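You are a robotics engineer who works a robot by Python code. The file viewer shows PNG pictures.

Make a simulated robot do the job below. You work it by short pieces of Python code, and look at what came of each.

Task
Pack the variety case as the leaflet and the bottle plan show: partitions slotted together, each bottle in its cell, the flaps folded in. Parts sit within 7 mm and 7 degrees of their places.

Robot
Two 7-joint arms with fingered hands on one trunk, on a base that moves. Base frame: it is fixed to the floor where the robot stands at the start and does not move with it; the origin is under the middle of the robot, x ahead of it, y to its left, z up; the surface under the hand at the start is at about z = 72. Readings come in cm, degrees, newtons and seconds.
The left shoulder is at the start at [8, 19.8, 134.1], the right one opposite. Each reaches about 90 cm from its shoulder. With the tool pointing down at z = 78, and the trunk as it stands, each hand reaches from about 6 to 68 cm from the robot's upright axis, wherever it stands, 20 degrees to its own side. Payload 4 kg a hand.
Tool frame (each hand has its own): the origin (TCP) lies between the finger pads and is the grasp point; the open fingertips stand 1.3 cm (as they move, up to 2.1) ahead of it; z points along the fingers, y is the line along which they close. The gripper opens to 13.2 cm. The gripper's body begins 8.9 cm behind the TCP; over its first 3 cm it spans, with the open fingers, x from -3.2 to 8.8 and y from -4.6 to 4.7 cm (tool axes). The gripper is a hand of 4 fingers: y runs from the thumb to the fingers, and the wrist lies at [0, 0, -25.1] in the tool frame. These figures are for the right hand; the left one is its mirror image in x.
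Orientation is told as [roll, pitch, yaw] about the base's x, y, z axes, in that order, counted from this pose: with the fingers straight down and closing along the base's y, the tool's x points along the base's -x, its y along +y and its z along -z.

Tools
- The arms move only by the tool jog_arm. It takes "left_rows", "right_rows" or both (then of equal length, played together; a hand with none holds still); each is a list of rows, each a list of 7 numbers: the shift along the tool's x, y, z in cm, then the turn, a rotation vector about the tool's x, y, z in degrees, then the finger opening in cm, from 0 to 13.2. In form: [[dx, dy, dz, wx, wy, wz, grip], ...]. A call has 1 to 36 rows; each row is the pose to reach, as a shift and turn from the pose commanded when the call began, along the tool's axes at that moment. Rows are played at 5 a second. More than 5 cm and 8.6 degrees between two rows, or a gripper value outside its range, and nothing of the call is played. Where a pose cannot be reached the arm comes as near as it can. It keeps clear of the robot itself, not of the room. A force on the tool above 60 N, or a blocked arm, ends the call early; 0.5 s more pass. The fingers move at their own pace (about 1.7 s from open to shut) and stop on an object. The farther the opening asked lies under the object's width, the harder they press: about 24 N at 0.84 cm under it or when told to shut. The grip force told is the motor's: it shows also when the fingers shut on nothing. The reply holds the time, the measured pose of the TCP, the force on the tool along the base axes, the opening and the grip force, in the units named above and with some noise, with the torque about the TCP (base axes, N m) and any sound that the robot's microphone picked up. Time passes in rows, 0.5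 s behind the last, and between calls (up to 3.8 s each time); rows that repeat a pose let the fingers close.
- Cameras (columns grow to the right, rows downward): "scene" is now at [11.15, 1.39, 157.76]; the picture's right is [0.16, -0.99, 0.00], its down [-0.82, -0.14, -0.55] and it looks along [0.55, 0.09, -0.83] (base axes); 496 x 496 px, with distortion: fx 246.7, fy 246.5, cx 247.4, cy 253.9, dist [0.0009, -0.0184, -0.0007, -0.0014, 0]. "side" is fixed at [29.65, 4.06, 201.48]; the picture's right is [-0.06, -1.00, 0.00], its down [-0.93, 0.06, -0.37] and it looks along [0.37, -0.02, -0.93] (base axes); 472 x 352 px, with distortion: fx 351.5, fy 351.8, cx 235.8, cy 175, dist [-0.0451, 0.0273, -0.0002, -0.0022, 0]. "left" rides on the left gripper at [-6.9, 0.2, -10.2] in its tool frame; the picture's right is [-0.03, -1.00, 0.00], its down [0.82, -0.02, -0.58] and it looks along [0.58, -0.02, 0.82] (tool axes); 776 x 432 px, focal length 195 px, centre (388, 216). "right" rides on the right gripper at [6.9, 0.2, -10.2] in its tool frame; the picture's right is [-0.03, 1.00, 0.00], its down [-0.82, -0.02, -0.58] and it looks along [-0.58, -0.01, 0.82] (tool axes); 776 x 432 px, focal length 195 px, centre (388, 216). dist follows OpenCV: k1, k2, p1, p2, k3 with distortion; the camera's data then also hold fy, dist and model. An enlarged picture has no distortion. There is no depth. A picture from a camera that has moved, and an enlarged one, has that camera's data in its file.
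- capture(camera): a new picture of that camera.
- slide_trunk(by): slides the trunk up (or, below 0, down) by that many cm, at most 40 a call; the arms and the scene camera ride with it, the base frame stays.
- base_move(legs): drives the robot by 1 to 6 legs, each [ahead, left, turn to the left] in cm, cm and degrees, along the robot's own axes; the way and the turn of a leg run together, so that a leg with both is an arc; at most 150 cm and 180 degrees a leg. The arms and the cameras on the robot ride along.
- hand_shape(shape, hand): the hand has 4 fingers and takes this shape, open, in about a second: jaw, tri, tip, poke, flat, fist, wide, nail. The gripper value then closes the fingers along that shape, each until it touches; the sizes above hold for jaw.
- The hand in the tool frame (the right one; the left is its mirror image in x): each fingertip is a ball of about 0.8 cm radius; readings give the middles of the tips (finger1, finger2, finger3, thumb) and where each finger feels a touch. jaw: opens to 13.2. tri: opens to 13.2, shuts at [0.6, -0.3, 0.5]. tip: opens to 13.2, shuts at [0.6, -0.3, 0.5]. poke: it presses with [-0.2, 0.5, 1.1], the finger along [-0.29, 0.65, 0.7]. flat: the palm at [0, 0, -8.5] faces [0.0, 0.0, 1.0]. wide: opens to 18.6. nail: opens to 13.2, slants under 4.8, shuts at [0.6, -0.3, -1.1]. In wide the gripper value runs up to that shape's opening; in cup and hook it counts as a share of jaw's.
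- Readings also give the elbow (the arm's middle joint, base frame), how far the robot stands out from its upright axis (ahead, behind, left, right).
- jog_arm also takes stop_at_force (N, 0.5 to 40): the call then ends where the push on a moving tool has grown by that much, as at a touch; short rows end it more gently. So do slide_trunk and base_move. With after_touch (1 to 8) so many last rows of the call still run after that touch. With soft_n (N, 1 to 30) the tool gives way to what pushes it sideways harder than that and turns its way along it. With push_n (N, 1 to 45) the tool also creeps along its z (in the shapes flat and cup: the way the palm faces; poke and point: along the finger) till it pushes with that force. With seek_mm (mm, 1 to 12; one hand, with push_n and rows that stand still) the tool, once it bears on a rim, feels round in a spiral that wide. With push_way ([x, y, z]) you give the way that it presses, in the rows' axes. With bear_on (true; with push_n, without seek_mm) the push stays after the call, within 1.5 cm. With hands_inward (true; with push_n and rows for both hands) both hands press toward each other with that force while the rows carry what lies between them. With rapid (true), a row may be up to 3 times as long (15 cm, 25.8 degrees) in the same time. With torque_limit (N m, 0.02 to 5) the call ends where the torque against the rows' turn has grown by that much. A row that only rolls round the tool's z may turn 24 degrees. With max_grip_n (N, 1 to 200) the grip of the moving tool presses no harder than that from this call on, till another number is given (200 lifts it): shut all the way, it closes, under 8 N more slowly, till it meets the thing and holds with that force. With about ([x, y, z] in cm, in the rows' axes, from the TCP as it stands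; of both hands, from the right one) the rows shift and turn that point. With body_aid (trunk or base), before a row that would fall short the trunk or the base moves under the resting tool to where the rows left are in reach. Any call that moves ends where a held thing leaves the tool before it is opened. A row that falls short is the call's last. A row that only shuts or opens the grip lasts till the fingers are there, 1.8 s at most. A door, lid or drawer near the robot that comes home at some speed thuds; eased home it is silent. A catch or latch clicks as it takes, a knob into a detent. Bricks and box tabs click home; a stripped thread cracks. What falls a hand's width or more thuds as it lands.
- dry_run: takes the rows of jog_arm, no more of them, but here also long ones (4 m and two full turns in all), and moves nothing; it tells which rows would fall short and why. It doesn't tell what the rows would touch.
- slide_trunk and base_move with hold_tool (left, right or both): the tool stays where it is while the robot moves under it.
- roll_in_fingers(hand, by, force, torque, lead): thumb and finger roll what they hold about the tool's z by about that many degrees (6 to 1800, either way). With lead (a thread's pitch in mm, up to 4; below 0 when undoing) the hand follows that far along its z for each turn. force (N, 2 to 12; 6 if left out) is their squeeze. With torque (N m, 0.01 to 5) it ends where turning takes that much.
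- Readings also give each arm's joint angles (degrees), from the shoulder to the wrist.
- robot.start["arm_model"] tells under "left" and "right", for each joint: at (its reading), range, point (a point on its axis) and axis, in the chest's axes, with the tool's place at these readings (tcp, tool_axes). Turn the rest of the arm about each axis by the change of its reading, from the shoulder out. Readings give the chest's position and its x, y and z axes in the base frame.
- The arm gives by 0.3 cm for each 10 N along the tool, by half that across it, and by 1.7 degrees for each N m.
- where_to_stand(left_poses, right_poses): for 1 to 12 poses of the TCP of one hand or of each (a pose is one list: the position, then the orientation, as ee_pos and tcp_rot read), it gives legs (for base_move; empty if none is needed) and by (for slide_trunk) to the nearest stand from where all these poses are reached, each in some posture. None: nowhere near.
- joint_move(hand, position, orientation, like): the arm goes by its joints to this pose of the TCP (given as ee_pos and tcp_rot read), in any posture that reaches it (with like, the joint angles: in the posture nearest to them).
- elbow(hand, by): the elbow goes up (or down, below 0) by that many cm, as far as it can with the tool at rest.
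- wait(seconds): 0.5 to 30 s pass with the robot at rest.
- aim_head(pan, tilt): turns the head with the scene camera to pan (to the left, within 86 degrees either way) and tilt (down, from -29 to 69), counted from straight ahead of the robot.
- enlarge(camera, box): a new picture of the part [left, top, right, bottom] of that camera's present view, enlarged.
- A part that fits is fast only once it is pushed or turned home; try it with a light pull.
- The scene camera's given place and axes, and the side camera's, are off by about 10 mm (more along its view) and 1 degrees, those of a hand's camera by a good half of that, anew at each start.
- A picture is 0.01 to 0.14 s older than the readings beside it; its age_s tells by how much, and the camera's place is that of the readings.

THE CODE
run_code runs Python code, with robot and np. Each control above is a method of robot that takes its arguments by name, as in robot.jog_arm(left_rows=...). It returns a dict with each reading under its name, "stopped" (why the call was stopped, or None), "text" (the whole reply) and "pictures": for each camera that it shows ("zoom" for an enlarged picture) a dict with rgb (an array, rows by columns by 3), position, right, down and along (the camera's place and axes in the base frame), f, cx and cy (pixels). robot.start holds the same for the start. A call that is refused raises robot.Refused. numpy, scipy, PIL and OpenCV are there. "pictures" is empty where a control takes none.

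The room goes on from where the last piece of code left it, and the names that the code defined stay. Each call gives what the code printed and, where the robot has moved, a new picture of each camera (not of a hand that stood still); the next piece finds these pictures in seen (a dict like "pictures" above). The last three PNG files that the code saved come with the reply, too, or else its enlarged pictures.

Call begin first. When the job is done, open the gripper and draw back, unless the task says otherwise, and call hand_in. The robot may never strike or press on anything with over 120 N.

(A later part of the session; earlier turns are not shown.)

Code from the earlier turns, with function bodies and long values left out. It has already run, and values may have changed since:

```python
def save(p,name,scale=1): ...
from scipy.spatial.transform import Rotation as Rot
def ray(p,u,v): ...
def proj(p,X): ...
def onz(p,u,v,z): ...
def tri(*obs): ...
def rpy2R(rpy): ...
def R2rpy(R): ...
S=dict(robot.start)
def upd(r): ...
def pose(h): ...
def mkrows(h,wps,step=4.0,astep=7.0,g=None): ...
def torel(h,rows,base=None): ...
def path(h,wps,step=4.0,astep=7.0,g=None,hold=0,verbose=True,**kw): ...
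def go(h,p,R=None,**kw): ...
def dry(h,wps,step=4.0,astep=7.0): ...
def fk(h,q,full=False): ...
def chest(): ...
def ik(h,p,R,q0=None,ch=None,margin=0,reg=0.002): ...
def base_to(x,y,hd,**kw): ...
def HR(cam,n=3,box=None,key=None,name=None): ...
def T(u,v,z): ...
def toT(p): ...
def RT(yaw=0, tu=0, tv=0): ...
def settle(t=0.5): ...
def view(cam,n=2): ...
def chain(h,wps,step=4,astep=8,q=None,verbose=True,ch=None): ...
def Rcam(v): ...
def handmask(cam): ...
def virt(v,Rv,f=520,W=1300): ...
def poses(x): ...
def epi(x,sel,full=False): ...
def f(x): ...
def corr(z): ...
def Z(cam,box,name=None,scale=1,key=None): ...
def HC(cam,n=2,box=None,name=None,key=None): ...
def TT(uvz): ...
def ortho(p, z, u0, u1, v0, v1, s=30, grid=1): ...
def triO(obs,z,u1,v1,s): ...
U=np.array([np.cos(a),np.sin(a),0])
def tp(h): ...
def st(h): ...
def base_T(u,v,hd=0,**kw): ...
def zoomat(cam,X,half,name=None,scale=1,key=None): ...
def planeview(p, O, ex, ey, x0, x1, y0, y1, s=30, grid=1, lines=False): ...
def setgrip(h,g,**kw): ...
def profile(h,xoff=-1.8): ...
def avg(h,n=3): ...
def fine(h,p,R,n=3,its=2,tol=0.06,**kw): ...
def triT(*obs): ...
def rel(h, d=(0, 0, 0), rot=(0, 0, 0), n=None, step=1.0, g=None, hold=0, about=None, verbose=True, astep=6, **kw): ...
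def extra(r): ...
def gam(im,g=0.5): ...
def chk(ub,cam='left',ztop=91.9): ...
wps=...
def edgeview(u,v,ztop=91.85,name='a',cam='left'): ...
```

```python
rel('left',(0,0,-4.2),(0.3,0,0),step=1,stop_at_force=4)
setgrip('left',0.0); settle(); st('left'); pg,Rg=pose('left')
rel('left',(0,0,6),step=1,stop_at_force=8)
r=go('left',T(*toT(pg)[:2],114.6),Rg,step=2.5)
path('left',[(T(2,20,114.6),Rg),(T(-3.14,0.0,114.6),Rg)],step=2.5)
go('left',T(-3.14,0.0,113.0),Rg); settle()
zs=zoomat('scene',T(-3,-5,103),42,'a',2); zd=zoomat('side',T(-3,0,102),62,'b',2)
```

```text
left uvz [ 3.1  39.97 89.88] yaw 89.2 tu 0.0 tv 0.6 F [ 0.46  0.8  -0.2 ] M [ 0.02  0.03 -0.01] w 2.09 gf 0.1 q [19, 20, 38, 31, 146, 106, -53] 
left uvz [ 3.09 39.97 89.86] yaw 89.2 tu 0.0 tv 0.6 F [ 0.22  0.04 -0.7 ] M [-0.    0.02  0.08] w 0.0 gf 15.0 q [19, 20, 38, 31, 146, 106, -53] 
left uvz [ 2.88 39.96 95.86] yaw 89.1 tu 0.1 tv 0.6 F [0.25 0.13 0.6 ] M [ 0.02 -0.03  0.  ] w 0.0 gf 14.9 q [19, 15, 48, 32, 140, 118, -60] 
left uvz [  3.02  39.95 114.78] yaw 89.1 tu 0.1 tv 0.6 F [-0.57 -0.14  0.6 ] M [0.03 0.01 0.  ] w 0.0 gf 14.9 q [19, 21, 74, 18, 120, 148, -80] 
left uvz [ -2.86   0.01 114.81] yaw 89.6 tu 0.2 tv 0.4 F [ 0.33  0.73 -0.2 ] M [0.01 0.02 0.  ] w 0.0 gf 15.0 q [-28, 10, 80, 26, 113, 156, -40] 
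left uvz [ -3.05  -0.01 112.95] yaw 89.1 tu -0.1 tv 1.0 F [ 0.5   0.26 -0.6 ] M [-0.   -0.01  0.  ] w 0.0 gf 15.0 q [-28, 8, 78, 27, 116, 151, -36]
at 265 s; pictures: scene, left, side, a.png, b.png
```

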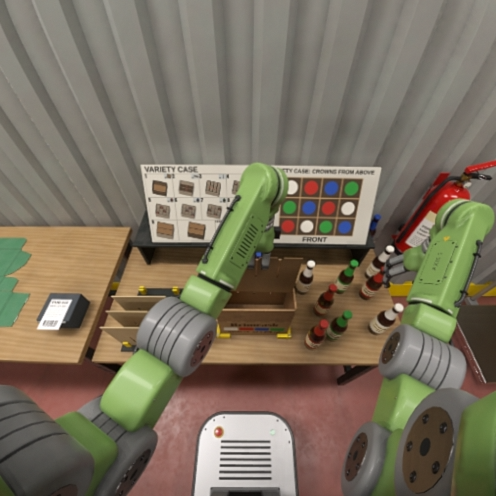

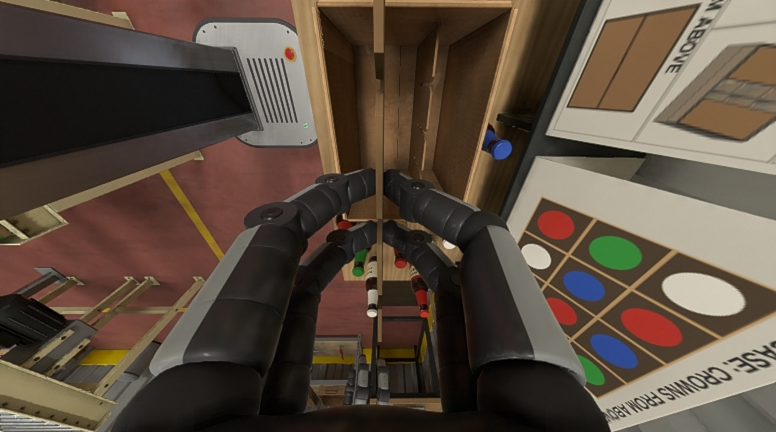

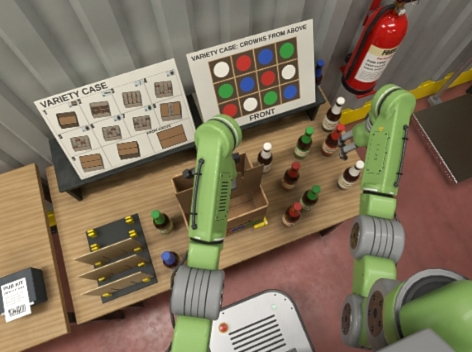

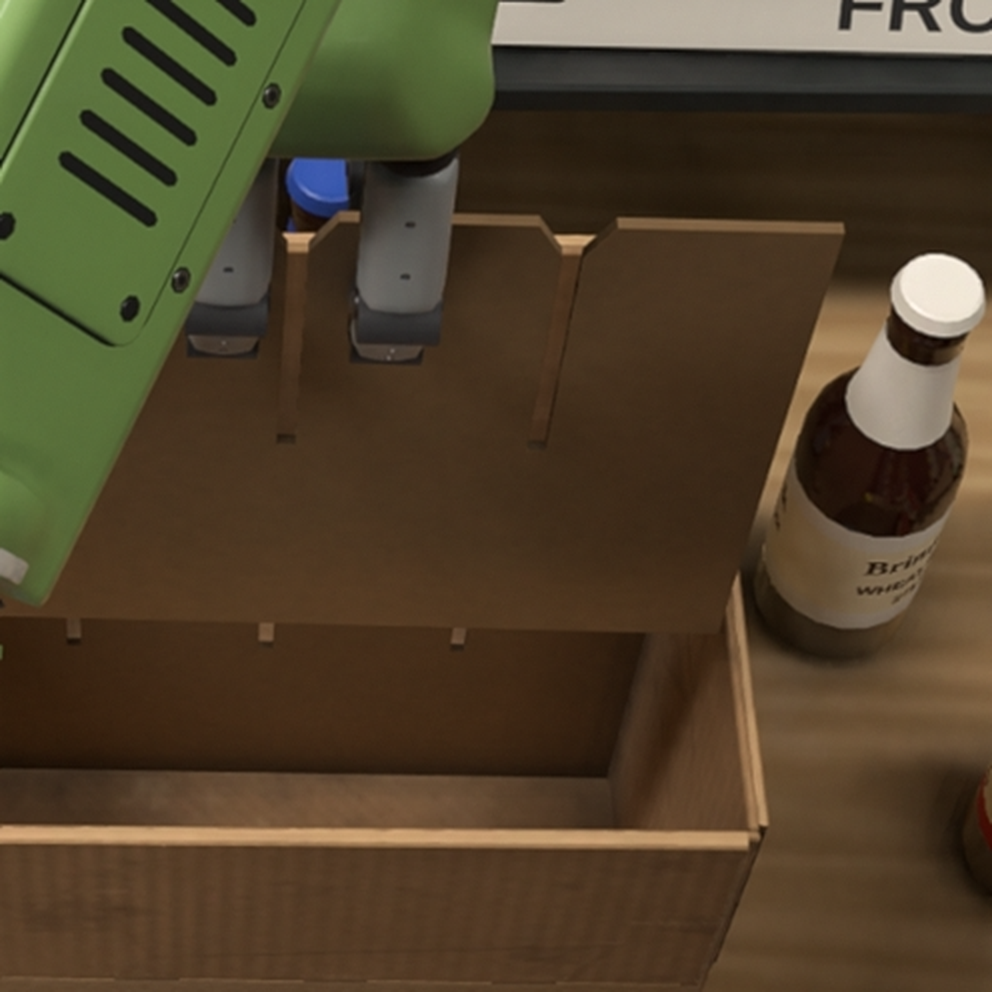

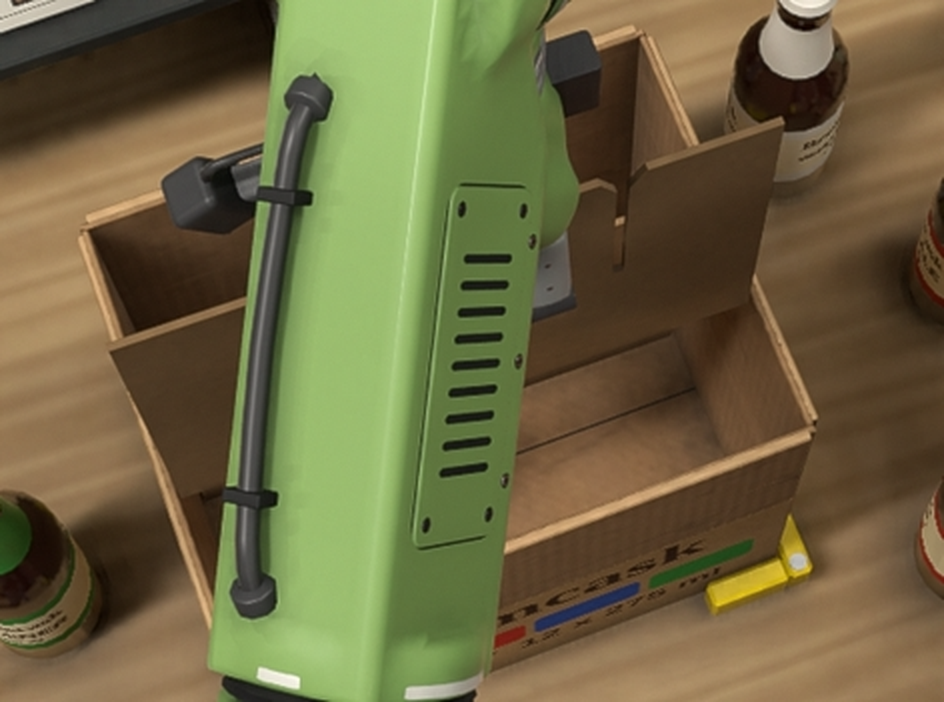

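```python
def onu(p,x,y,u):
    o,d=ray(p,x,y); t=(u-toT(o)[0])/(d@U); return toT(o+t*d)
def onzT(p,x,y,z): return toT(onz(p,x,y,z))
print('bot R',triT(('a',719,633),('b',750,304)),'top R',triT(('a',844,233),('b',783,124)))
print('case FR',triT(('a',749,830),('b',805,428)))
for n,xy in [('botR',(750,304)),('botL',(180,498))]: print(n,onzT('b',*xy,96.55))
for n,xy in [('topR',(783,124)),('topL',(112,352))]: print(n,onzT('b',*xy,115.5))
for n,xy in [('BR',(637,38)),('BL',(90,230)),('FR',(805,428))]: print(n,onzT('b',*xy,95.85))
save(ortho('b',96.2,-8,2,-15,15,45,1),'a.png')
```

```text
bot R (array([ -3.9 , -12.17,  96.64]), [0.0, 0.0]) top R (array([ -3.53, -12.29, 114.99]), [0.03, 0.03])
case FR (array([ -9.56, -12.36,  96.26]), [0.07, 0.07])
botR [ -3.88 -12.19  96.55]
botL [-3.28 12.47 96.55]
topR [ -3.71 -12.14 115.5 ]
topL [ -3.31  12.24 115.5 ]
BR [  9.38 -12.4   95.85]
BL [ 9.37 12.44 95.85]
FR [ -9.46 -12.37  95.85]
at 265 s; pictures: a.png
```

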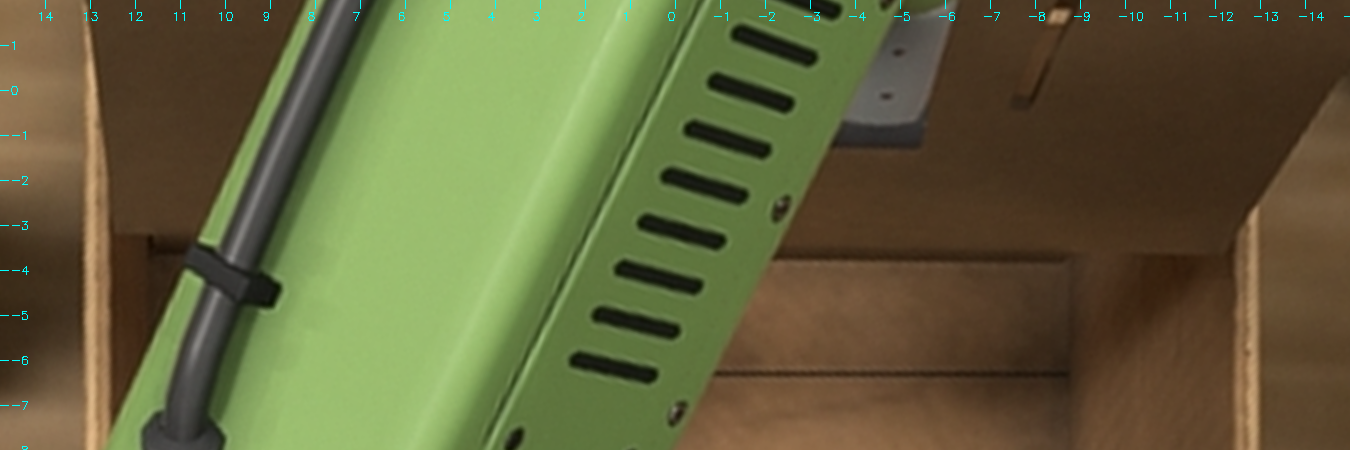

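```python
rel('left',(0.25,-0.03,0),(-0.3,0,1.0),hold=2); settle()
zd=zoomat('side',T(-3,0,102),62,key='b',scale=2)
z1=zoomat('side',T(-3.3,12.4,96),12,key='z1'); z2=zoomat('side',T(-3.3,-12.4,96),12,key='z2')
save(gam(np.hstack([ortho('z1',96.3,-5.5,-1.5,10.5,14.5,150,0.5),ortho('z2',96.3,-5.5,-1.5,-14.5,-10.5,150,0.5)]),0.7),'a.png')
```

```text
left uvz [ -2.94   0.05 112.84] yaw 90.2 tu -0.1 tv 0.5 F [ 0.   0.  -0.2] M [-0.    0.02  0.  ] w 0.0 gf 15.2 q [-28, 9, 77, 28, 117, 151, -35]
at 266 s; pictures: scene, side, a.png
```

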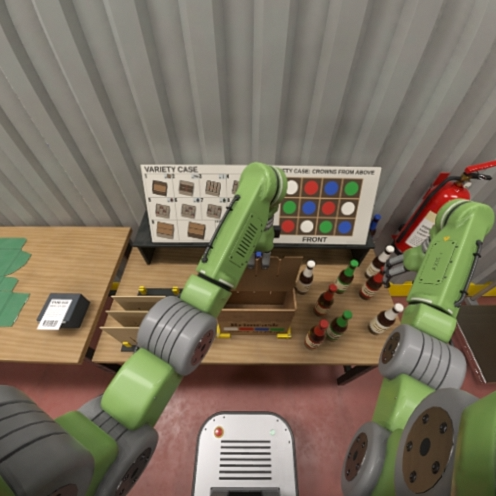

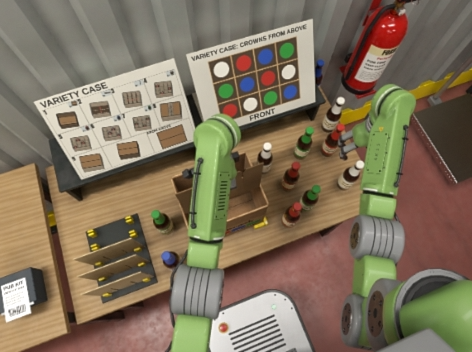

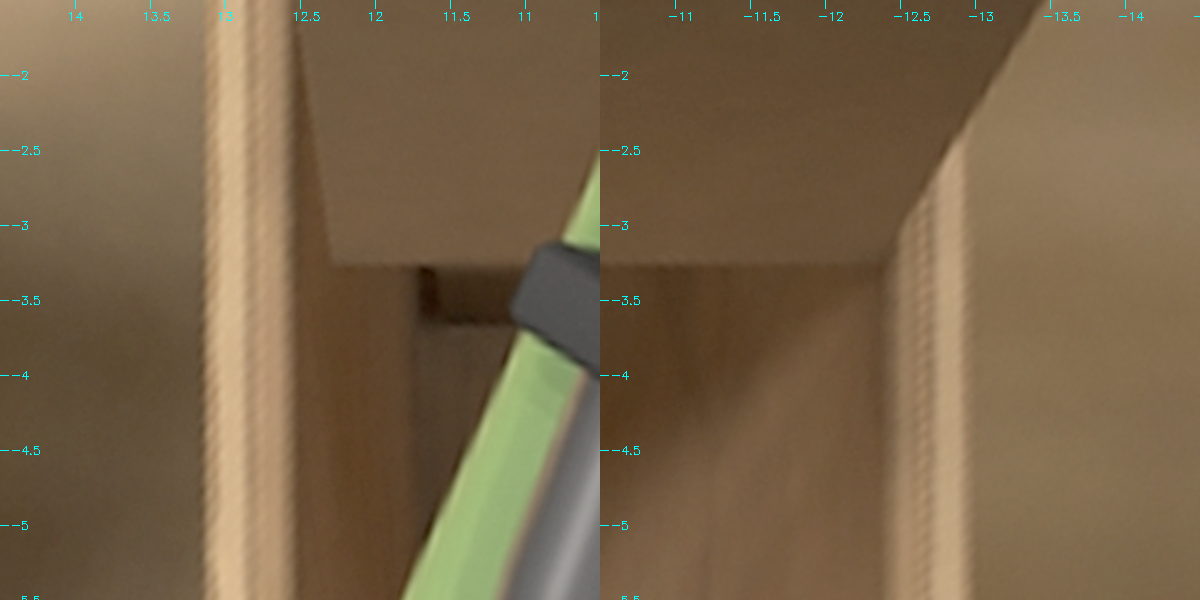

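```python
rel('left',(0,0.07,0),hold=1)
r=rel('left',(0,0,-3),step=0.3,stop_at_force=2)
if not r['stopped']:
    r=rel('left',(0,0,-19.6),step=0.7,stop_at_force=3)
settle(); st('left')
def chk(ub,cam='left',ztop=91.9,zb=72.9):
    z=Z(cam,[340,0,440,56],key='z1'); z=Z(cam,[340,100,440,156],key='z2'); print('cam',toT(z['position']))
    lo,hi=min(ub-2,-0.5),max(ub+2,0.5)
    a1=ortho('z1',zb,lo,hi,6,13,100,0.5); a2=ortho('z2',zb,lo,hi,-3,4,100,0.5); a3=ortho('z1',ztop,ub-1,ub+1,5,12,100,0.5); a4=ortho('z2',ztop,ub-1,ub+1,2,9,100,0.5)
    save(gam(np.vstack([np.hstack([a1,a2]),np.hstack([a3,a4])]),0.45),'a.png')
chk(-3.1,ztop=92.7,zb=73.2)
```

```text
left uvz [ -2.89  -0.02 112.77] yaw 90.2 tu -0.1 tv 0.5 F [ 0.77 -0.56 -0.4 ] M [-0.01  0.01  0.01] w 0.0 gf 15.1 q [-28, 9, 77, 28, 117, 151, -35] 
left uvz [ -2.91   0.03 109.64] yaw 90.2 tu -0.1 tv 0.5 F [ 0.1  -0.03 -1.  ] M [ 0.02 -0.02  0.  ] w 0.0 gf 14.8 q [-28, 7, 73, 31, 122, 145, -30] 
left uvz [-2.8   0.01 90.05] yaw 90.2 tu -0.1 tv 0.5 F [-0.38  0.12 -0.2 ] M [-0.02  0.02 -0.02] w 0.0 gf 14.9 q [-28, 11, 39, 40, 144, 110, -8] 
left uvz [-2.82  0.02 90.07] yaw 90.2 tu -0.1 tv 0.5 F [ 0.22  0.04 -1.3 ] M [ 0.01  0.05 -0.01] w 0.0 gf 15.1 q [-28, 11, 39, 40, 144, 110, -8] 
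cam [-2.44  6.66 99.96]
at 278 s; pictures: scene, left, side, a.png
```

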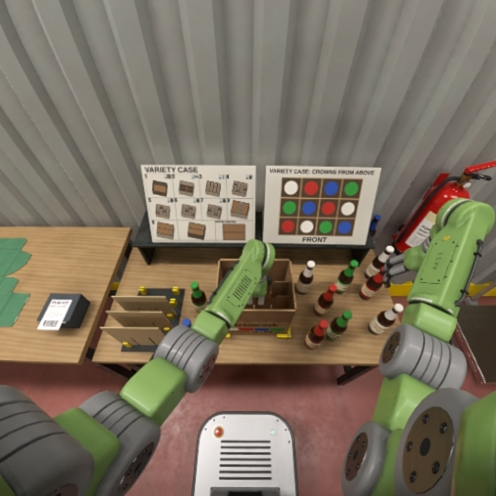

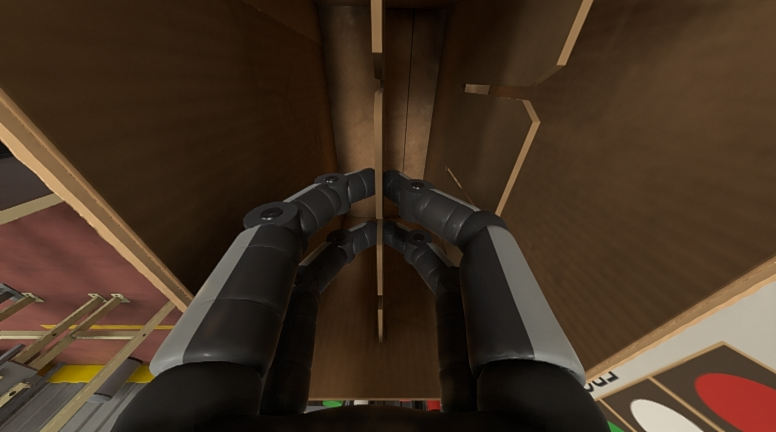

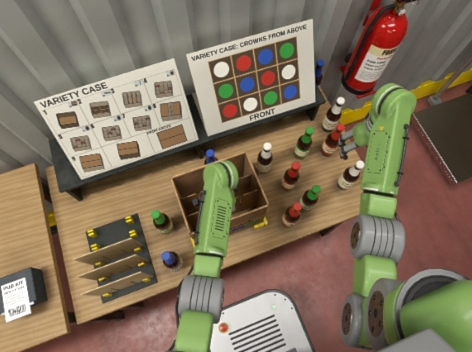

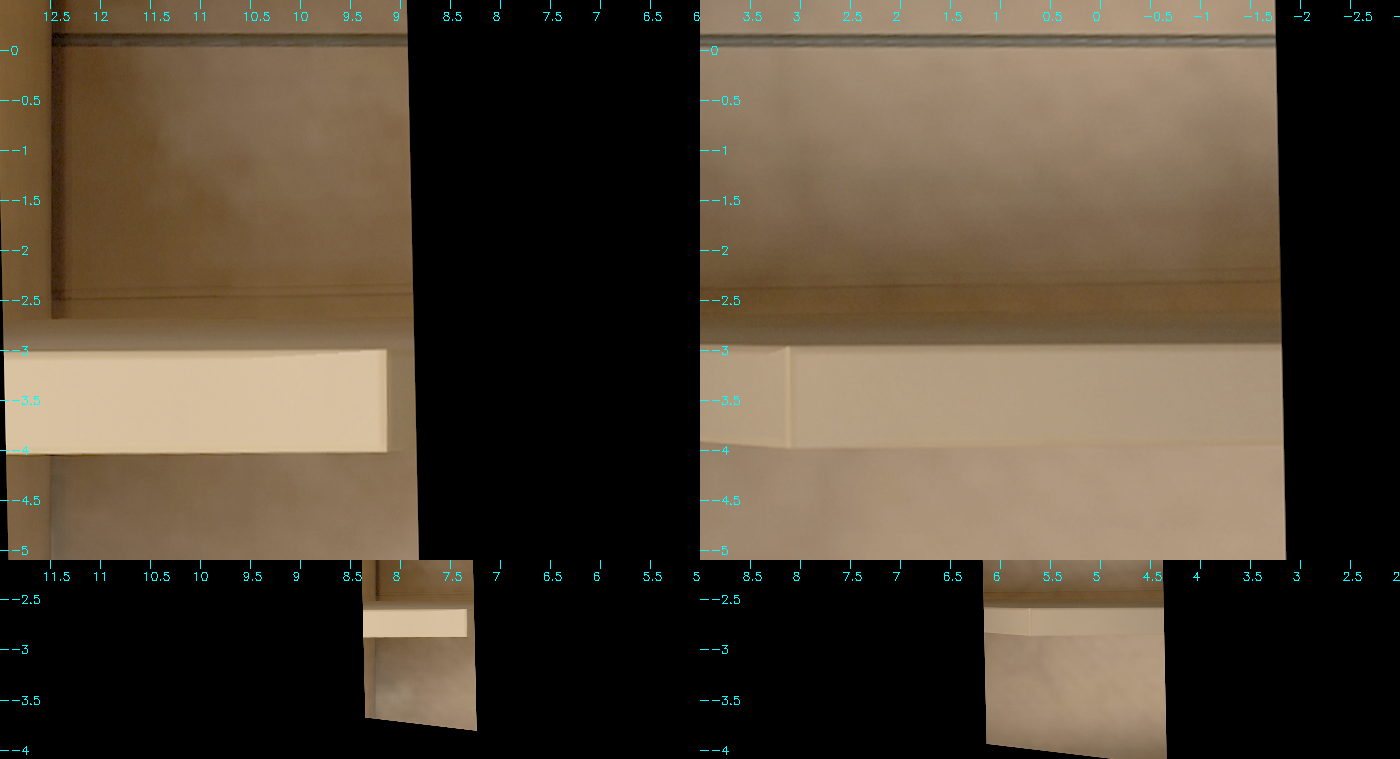

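```python
rel('left',(-0.2,0,0),(0,-0.12,-0.35),hold=2)
r=rel('left',(0,0,-1.2),step=0.1,stop_at_force=2)
settle(); st('left'); print(S['left_mean force'])
chk(-3.1)
```

```text
left uvz [-3.13  0.06 90.06] yaw 89.7 tu 0.1 tv 0.5 F [ 0.15  0.48 -0.2 ] M [0.   0.01 0.02] w 0.0 gf 14.9 q [-28, 10, 40, 40, 144, 110, -8] 
left uvz [-2.98 -0.14 89.67] yaw 89.7 tu 0.1 tv 0.5 F [ 0.16 -0.16  0.2 ] M [-0.03 -0.01  0.01] w 0.0 gf 14.9 q [-28, 11, 39, 40, 144, 109, -8] stopped in row 8 (left hand): the force on the tool changed by as much as was asked; the commanded pose now lies on the row's line, as far along as the tool got
   >> stopped in row 8 (left hand): the force on the tool changed by as much as was asked; the commanded pose now lies on the row's line, as far along as the tool got
left uvz [-2.97  0.05 89.8 ] yaw 89.7 tu 0.1 tv 0.5 F [0.19 0.26 0.1 ] M [-0.02  0.02 -0.02] w 0.0 gf 14.8 q [-28, 11, 39, 40, 144, 109, -8] 
[0.27, -0.09, -0.41]
cam [-2.75  6.53 99.63]
at 282 s; pictures: scene, left, side, a.png
```

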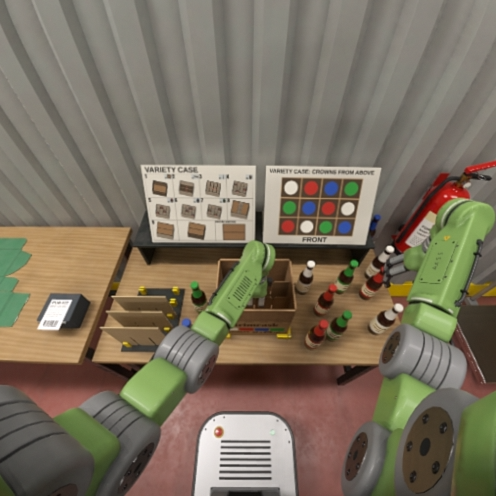

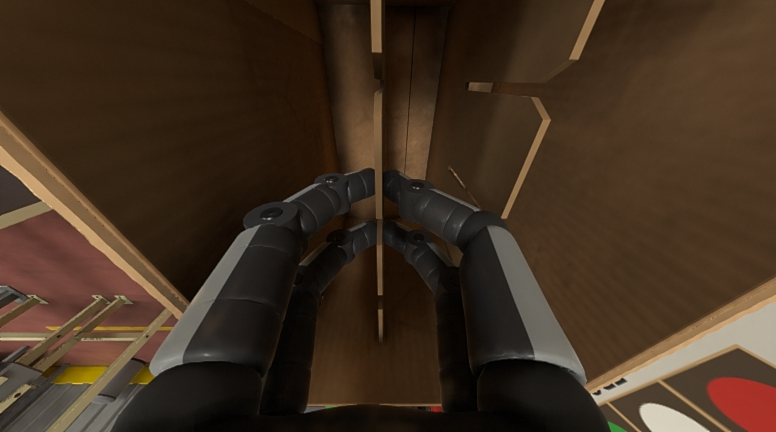

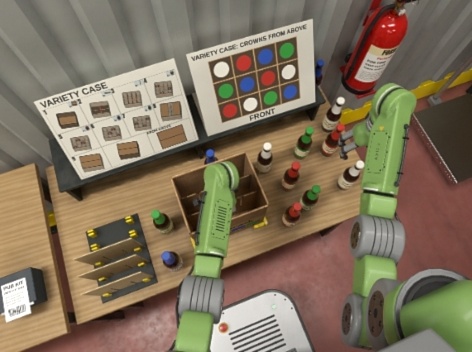

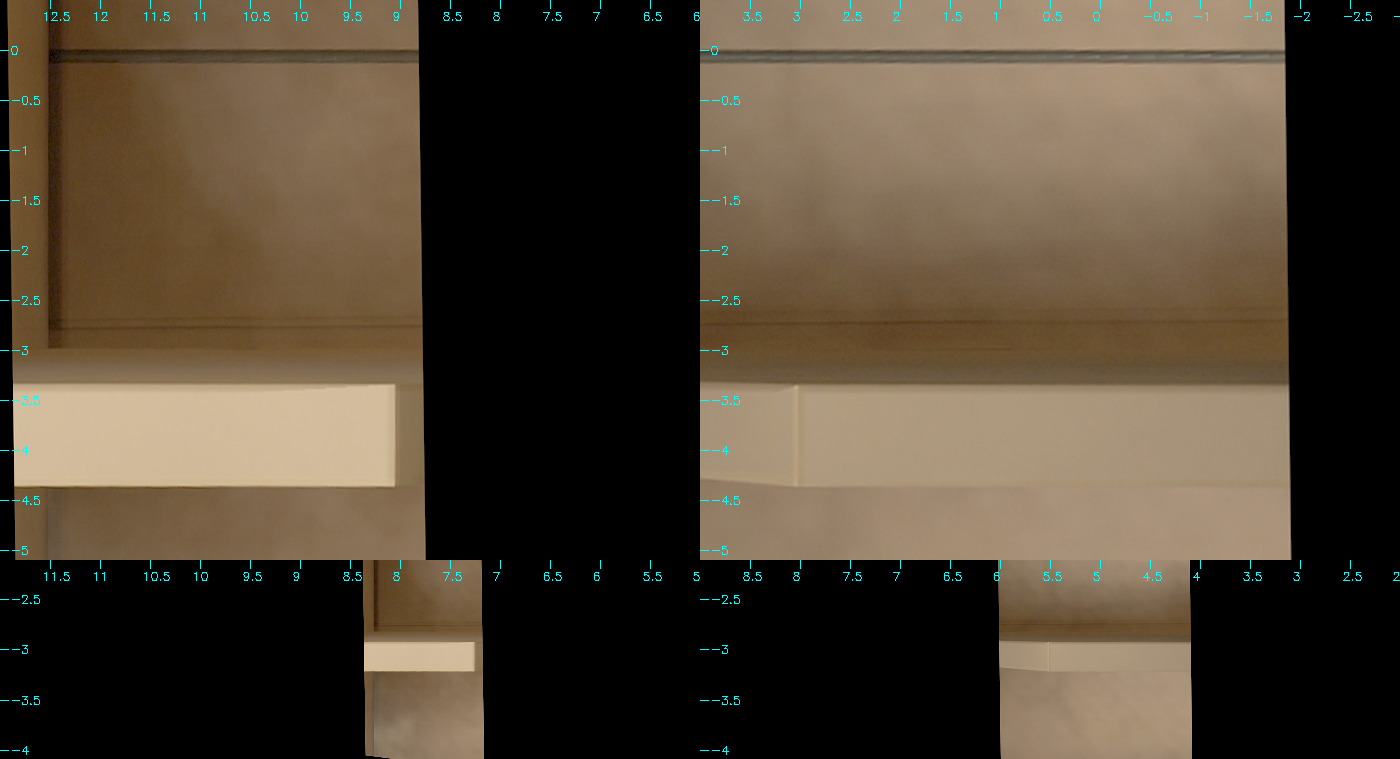

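```python
r=rel('left',(0,0,0),n=6,push_n=3); print(S.get('left_mean force'))
rel('left',(-0.04,0,0.08),hold=2); print(S.get('left_mean force'))
setgrip('left',0.5); settle(1.0)
setgrip('left',1.0); settle(2.0)
setgrip('left',1.7); settle(2.0); st('left')
chk(-3.1)
```

```text
left uvz [-2.87 -0.03 89.69] yaw 89.7 tu 0.1 tv 0.5 F [-0.63  1.66  3.8 ] M [ 0.03  0.01 -0.01] w 0.0 gf 15.3 q [-28, 12, 38, 40, 145, 109, -7] 
[-0.27, 0.12, 1.65]
left uvz [-2.94 -0.04 89.54] yaw 89.7 tu 0.1 tv 0.5 F [0.6  0.23 2.5 ] M [ 0.02 -0.05  0.  ] w 0.0 gf 15.4 q [-28, 11, 38, 40, 144, 109, -7] 
[-0.12, 0.66, 2.31]
left uvz [-3.1  -0.16 89.54] yaw 89.7 tu 0.1 tv 0.5 F [ 0.79 -0.14 -0.3 ] M [ 0.01 -0.    0.  ] w 1.83 gf 0.0 q [-28, 11, 38, 40, 145, 109, -7] 
cam [-2.77  6.49 99.3 ]
at 291 s; pictures: scene, left, side, a.png
```

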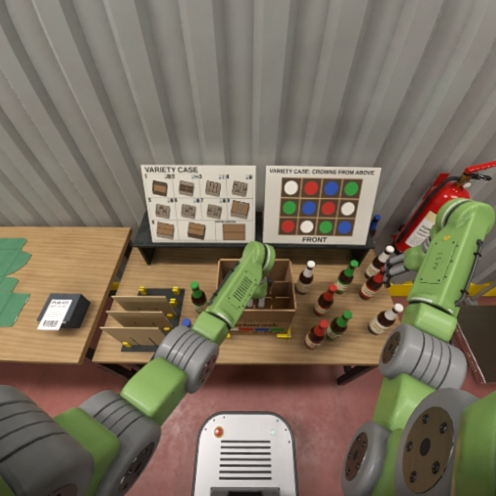

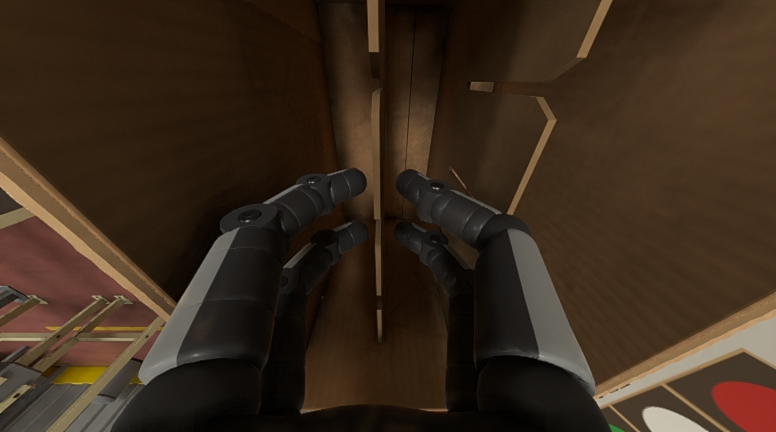

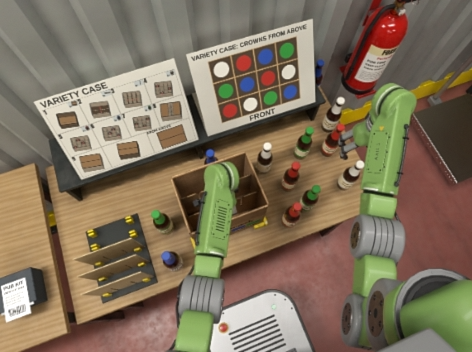

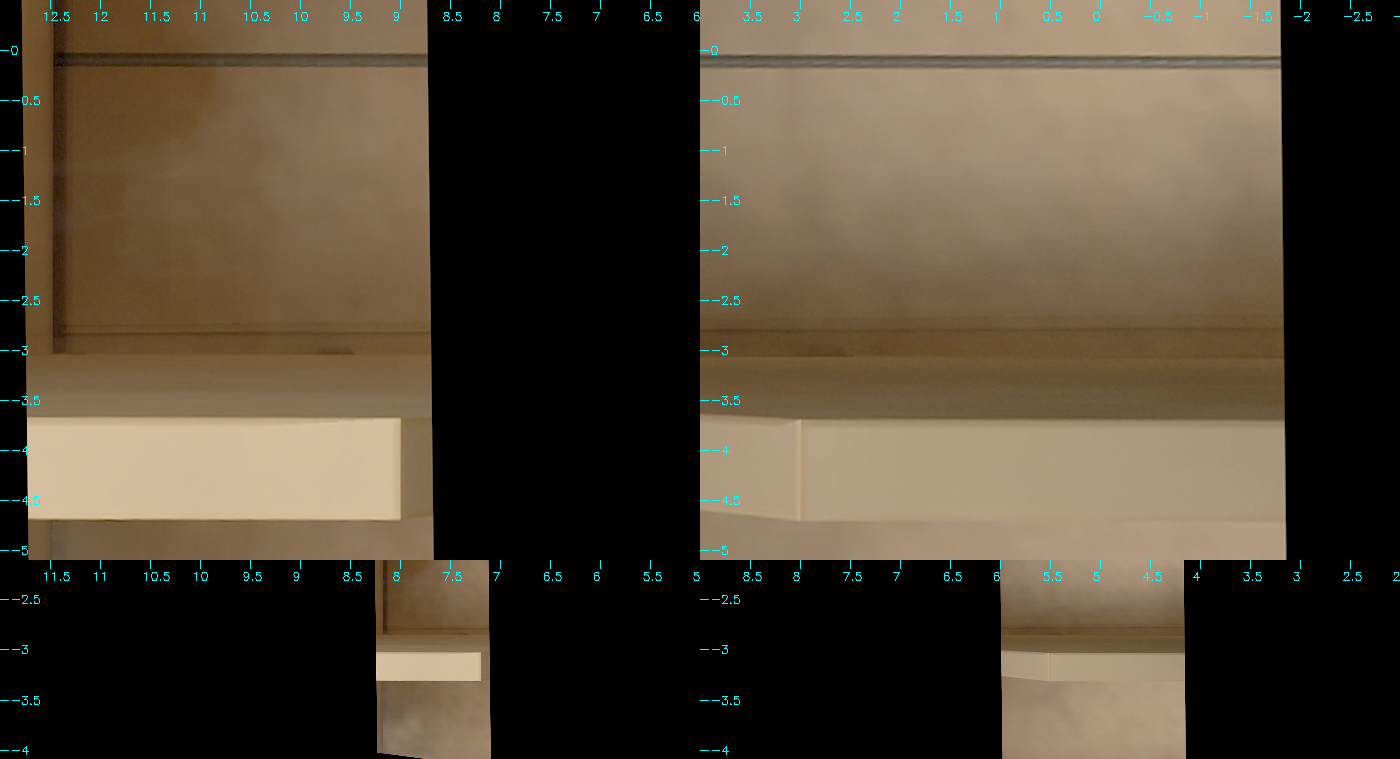

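```python
rel('left',(-0.05,0,6),step=1); rel('left',(0,0,9),step=2.5)
go('left',T(-2,2,106),RT(180),g=6); settle()
z=HC('left',3,box=[200,0,576,284],key='c1')
zd=zoomat('side',T(0,0,92),55,key='c2',scale=2)
save(gam(ortho('c1',91.75,-11,11,-14,14,45,1),0.7),'a.png')
```

```text
left uvz [-3.08 -0.09 95.53] yaw 89.8 tu 0.1 tv 0.4 F [ 0.14 -0.88  0.2 ] M [0.   0.01 0.07] w 1.84 gf 0.2 q [-28, 7, 48, 42, 138, 121, -14] 
left uvz [ -3.03   0.05 104.57] yaw 89.7 tu 0.2 tv 0.4 F [-0.44 -0.07  0.7 ] M [0.02 0.   0.03] w 1.84 gf 0.1 q [-28, 6, 63, 39, 127, 138, -25] 
left uvz [ -2.02   2.02 105.87] yaw -179.8 tu -0.1 tv -0.1 F [0.37 0.51 0.7 ] M [-0.01  0.01  0.01] w 5.99 gf 0.0 q [-25, 11, 49, 55, 115, 154, 50]
at 298 s; pictures: scene, left, side, a.png
```

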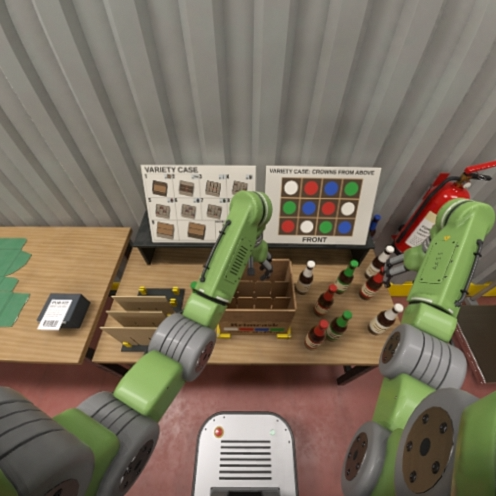

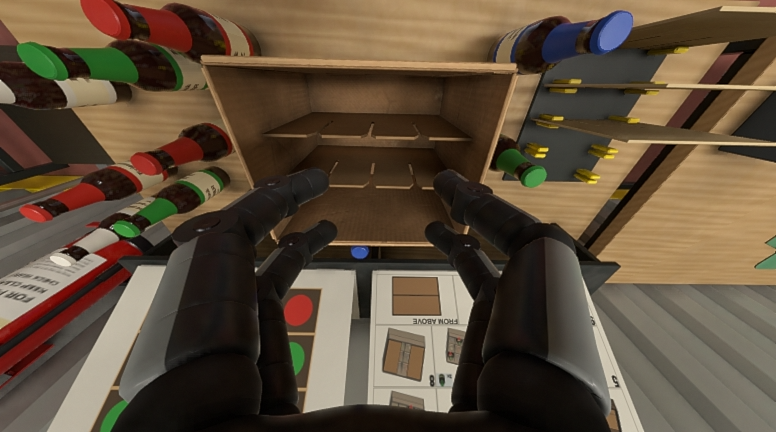

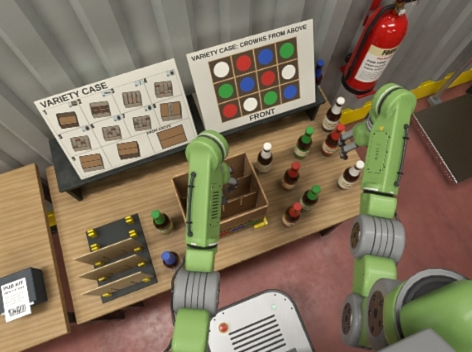

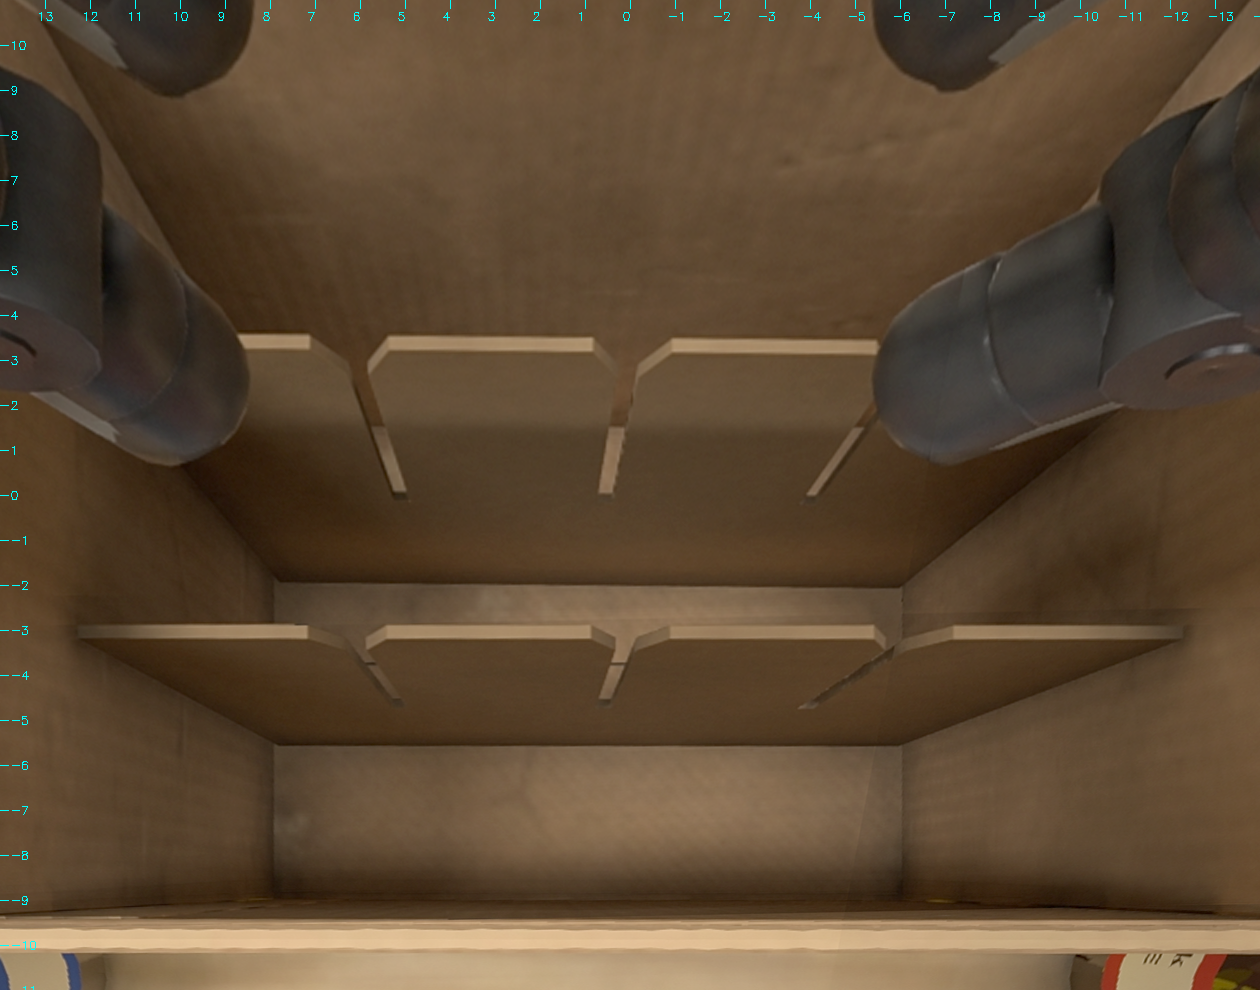

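```python
path('left',[(T(0,20,106),RT(135)),(T(-3.3,39.9,102),RT(90))],g=2.0)
base_T(-57.5,3)
wps=[(T(-3.3,39.9,95),RT(90)),(T(-3.3,39.9,90.3),RT(90)),(T(-3.3,39.95,114.8),RT(90)),(T(2,25,114.8),RT(135)),(T(0,0,114.8),RT(180)),(T(0,0,89.8),RT(180))]
print(dry('left',wps))
go('left',T(-3.3,39.9,94.5),RT(89.6,0,0.4),g=2.0,hold=1); go('left',T(-3.3,39.9,94),RT(89.6,0,0.4),hold=1)
edgeview(-3.3,39.9)
```

```text
left uvz [ -3.39  39.99 102.18] yaw 90.0 tu 0.1 tv 0.1 F [-0.02 -0.41  0.4 ] M [-0.02 -0.    0.01] w 1.96 gf 0.1 q [22, -4, 73, 36, 133, 130, -69] 
base [10.25, -7.92, 17.7] chest [10.07, -7.91, 143.3] None
  base in T [-56.92   2.78 143.35] None
every row is in reach
left fingertips at the last pose, as now bent (base frame): [[64.5, 4.5, 89.6], [67.9, 5.6, 89.6], [66.9, 9.1, 89.6], [63.4, 8.0, 89.6]]
left uvz [-3.34 40.   94.84] yaw 89.5 tu 0.2 tv 0.3 F [ 0.17 -0.79  0.4 ] M [0.01 0.01 0.02] w 1.96 gf 0.0 q [21, 6, 54, 34, 142, 115, -59] 
left uvz [-3.32 39.67 93.95] yaw 89.6 tu 0.1 tv 0.3 F [-0.5  -0.26 -0.1 ] M [ 0.01 -0.03 -0.04] w 1.96 gf 0.1 q [20, 7, 53, 34, 142, 114, -58] 
cam [ -2.94  46.22 103.83] tcp [-3.32 39.67 93.95]
at 306 s; pictures: scene, right, left, side, a.png
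```

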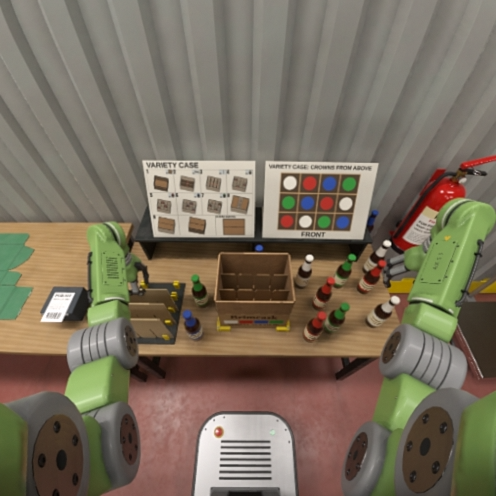

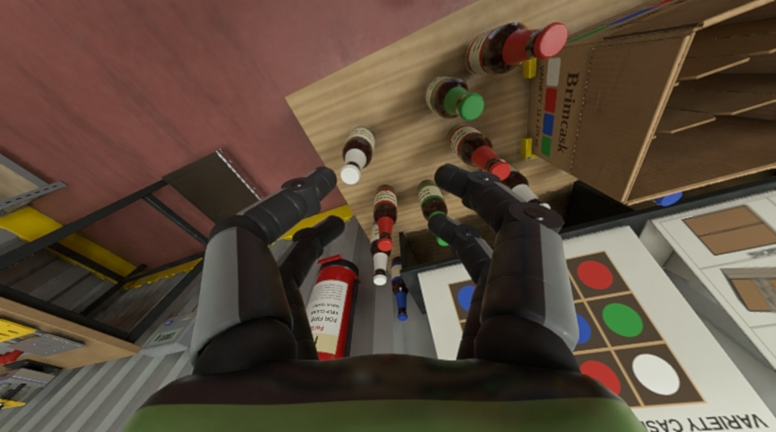

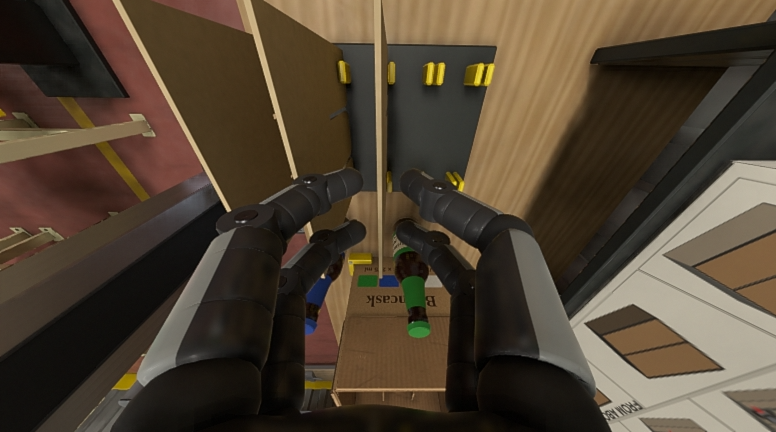

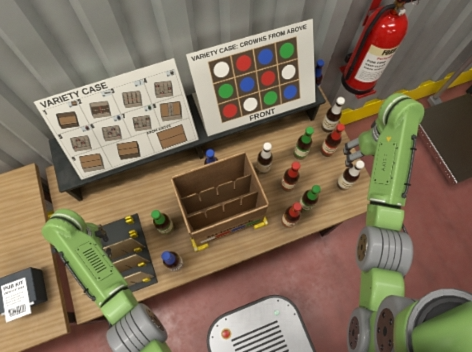

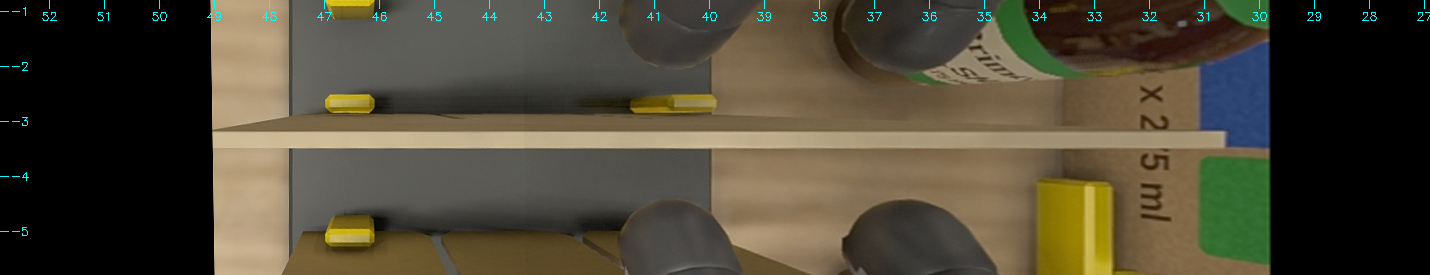

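```python
rel('left',(0.25,0.15,-3.5),(0,0,0),step=1,stop_at_force=4)
setgrip('left',0.0); settle(); st('left'); pg,Rg=pose('left')
rel('left',(0,0,6),step=1,stop_at_force=8)
def rotz(R,a): return Rot.from_euler('z',a,degrees=True).as_matrix()@R
r=go('left',T(*toT(pg)[:2],115.2),Rg,step=2.5)
path('left',[(T(2,25,115.2),rotz(Rg,45)),(T(0,0.0,115.2),rotz(Rg,90))],step=2.5,astep=5)
rel('left',(0,0,-1.3),hold=1); settle()
zs=zoomat('scene',T(0,0,104),42,'a',2); zd=zoomat('side',T(0,0,102),62,'b',2)
```

```text
left uvz [-3.01 40.04 90.41] yaw 89.6 tu 0.0 tv 0.3 F [ 0.6   0.23 -0.5 ] M [ 0.   -0.02 -0.03] w 1.96 gf 0.1 q [20, 10, 46, 33, 146, 107, -55] 
left uvz [-3.01 40.06 90.46] yaw 89.6 tu 0.1 tv 0.3 F [ 0.29 -0.41  0.  ] M [ 0.02 -0.01  0.04] w 0.0 gf 14.8 q [20, 10, 46, 33, 146, 107, -55] 
left uvz [-3.06 39.91 96.47] yaw 89.6 tu 0.2 tv 0.3 F [ 0.27 -0.82 -0.2 ] M [ 0.03 -0.01  0.  ] w 0.0 gf 15.3 q [20, 6, 56, 34, 140, 118, -61] 
left uvz [ -2.74  39.96 115.11] yaw 89.7 tu -0.1 tv 0.6 F [ 0.33  0.73 -0.6 ] M [0. 0. 0.] w 0.0 gf 14.9 q [20, 12, 82, 19, 119, 148, -81] 
left uvz [ -0.17  -0.14 115.56] yaw 179.5 tu -0.2 tv -0.1 F [-0.2   0.69 -0.5 ] M [ 0.01 -0.03  0.  ] w 0.0 gf 15.0 q [-25, 26, 64, 23, 118, 150, 52] 
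left uvz [ -0.13  -0.03 114.15] yaw 179.4 tu -0.3 tv -0.1 F [-0.05 -0.82 -0.5 ] M [-0.02  0.01 -0.02] w 0.0 gf 15.3 q [-24, 26, 61, 26, 120, 148, 54]
at 321 s; pictures: scene, left, side, a.png, b.png
```

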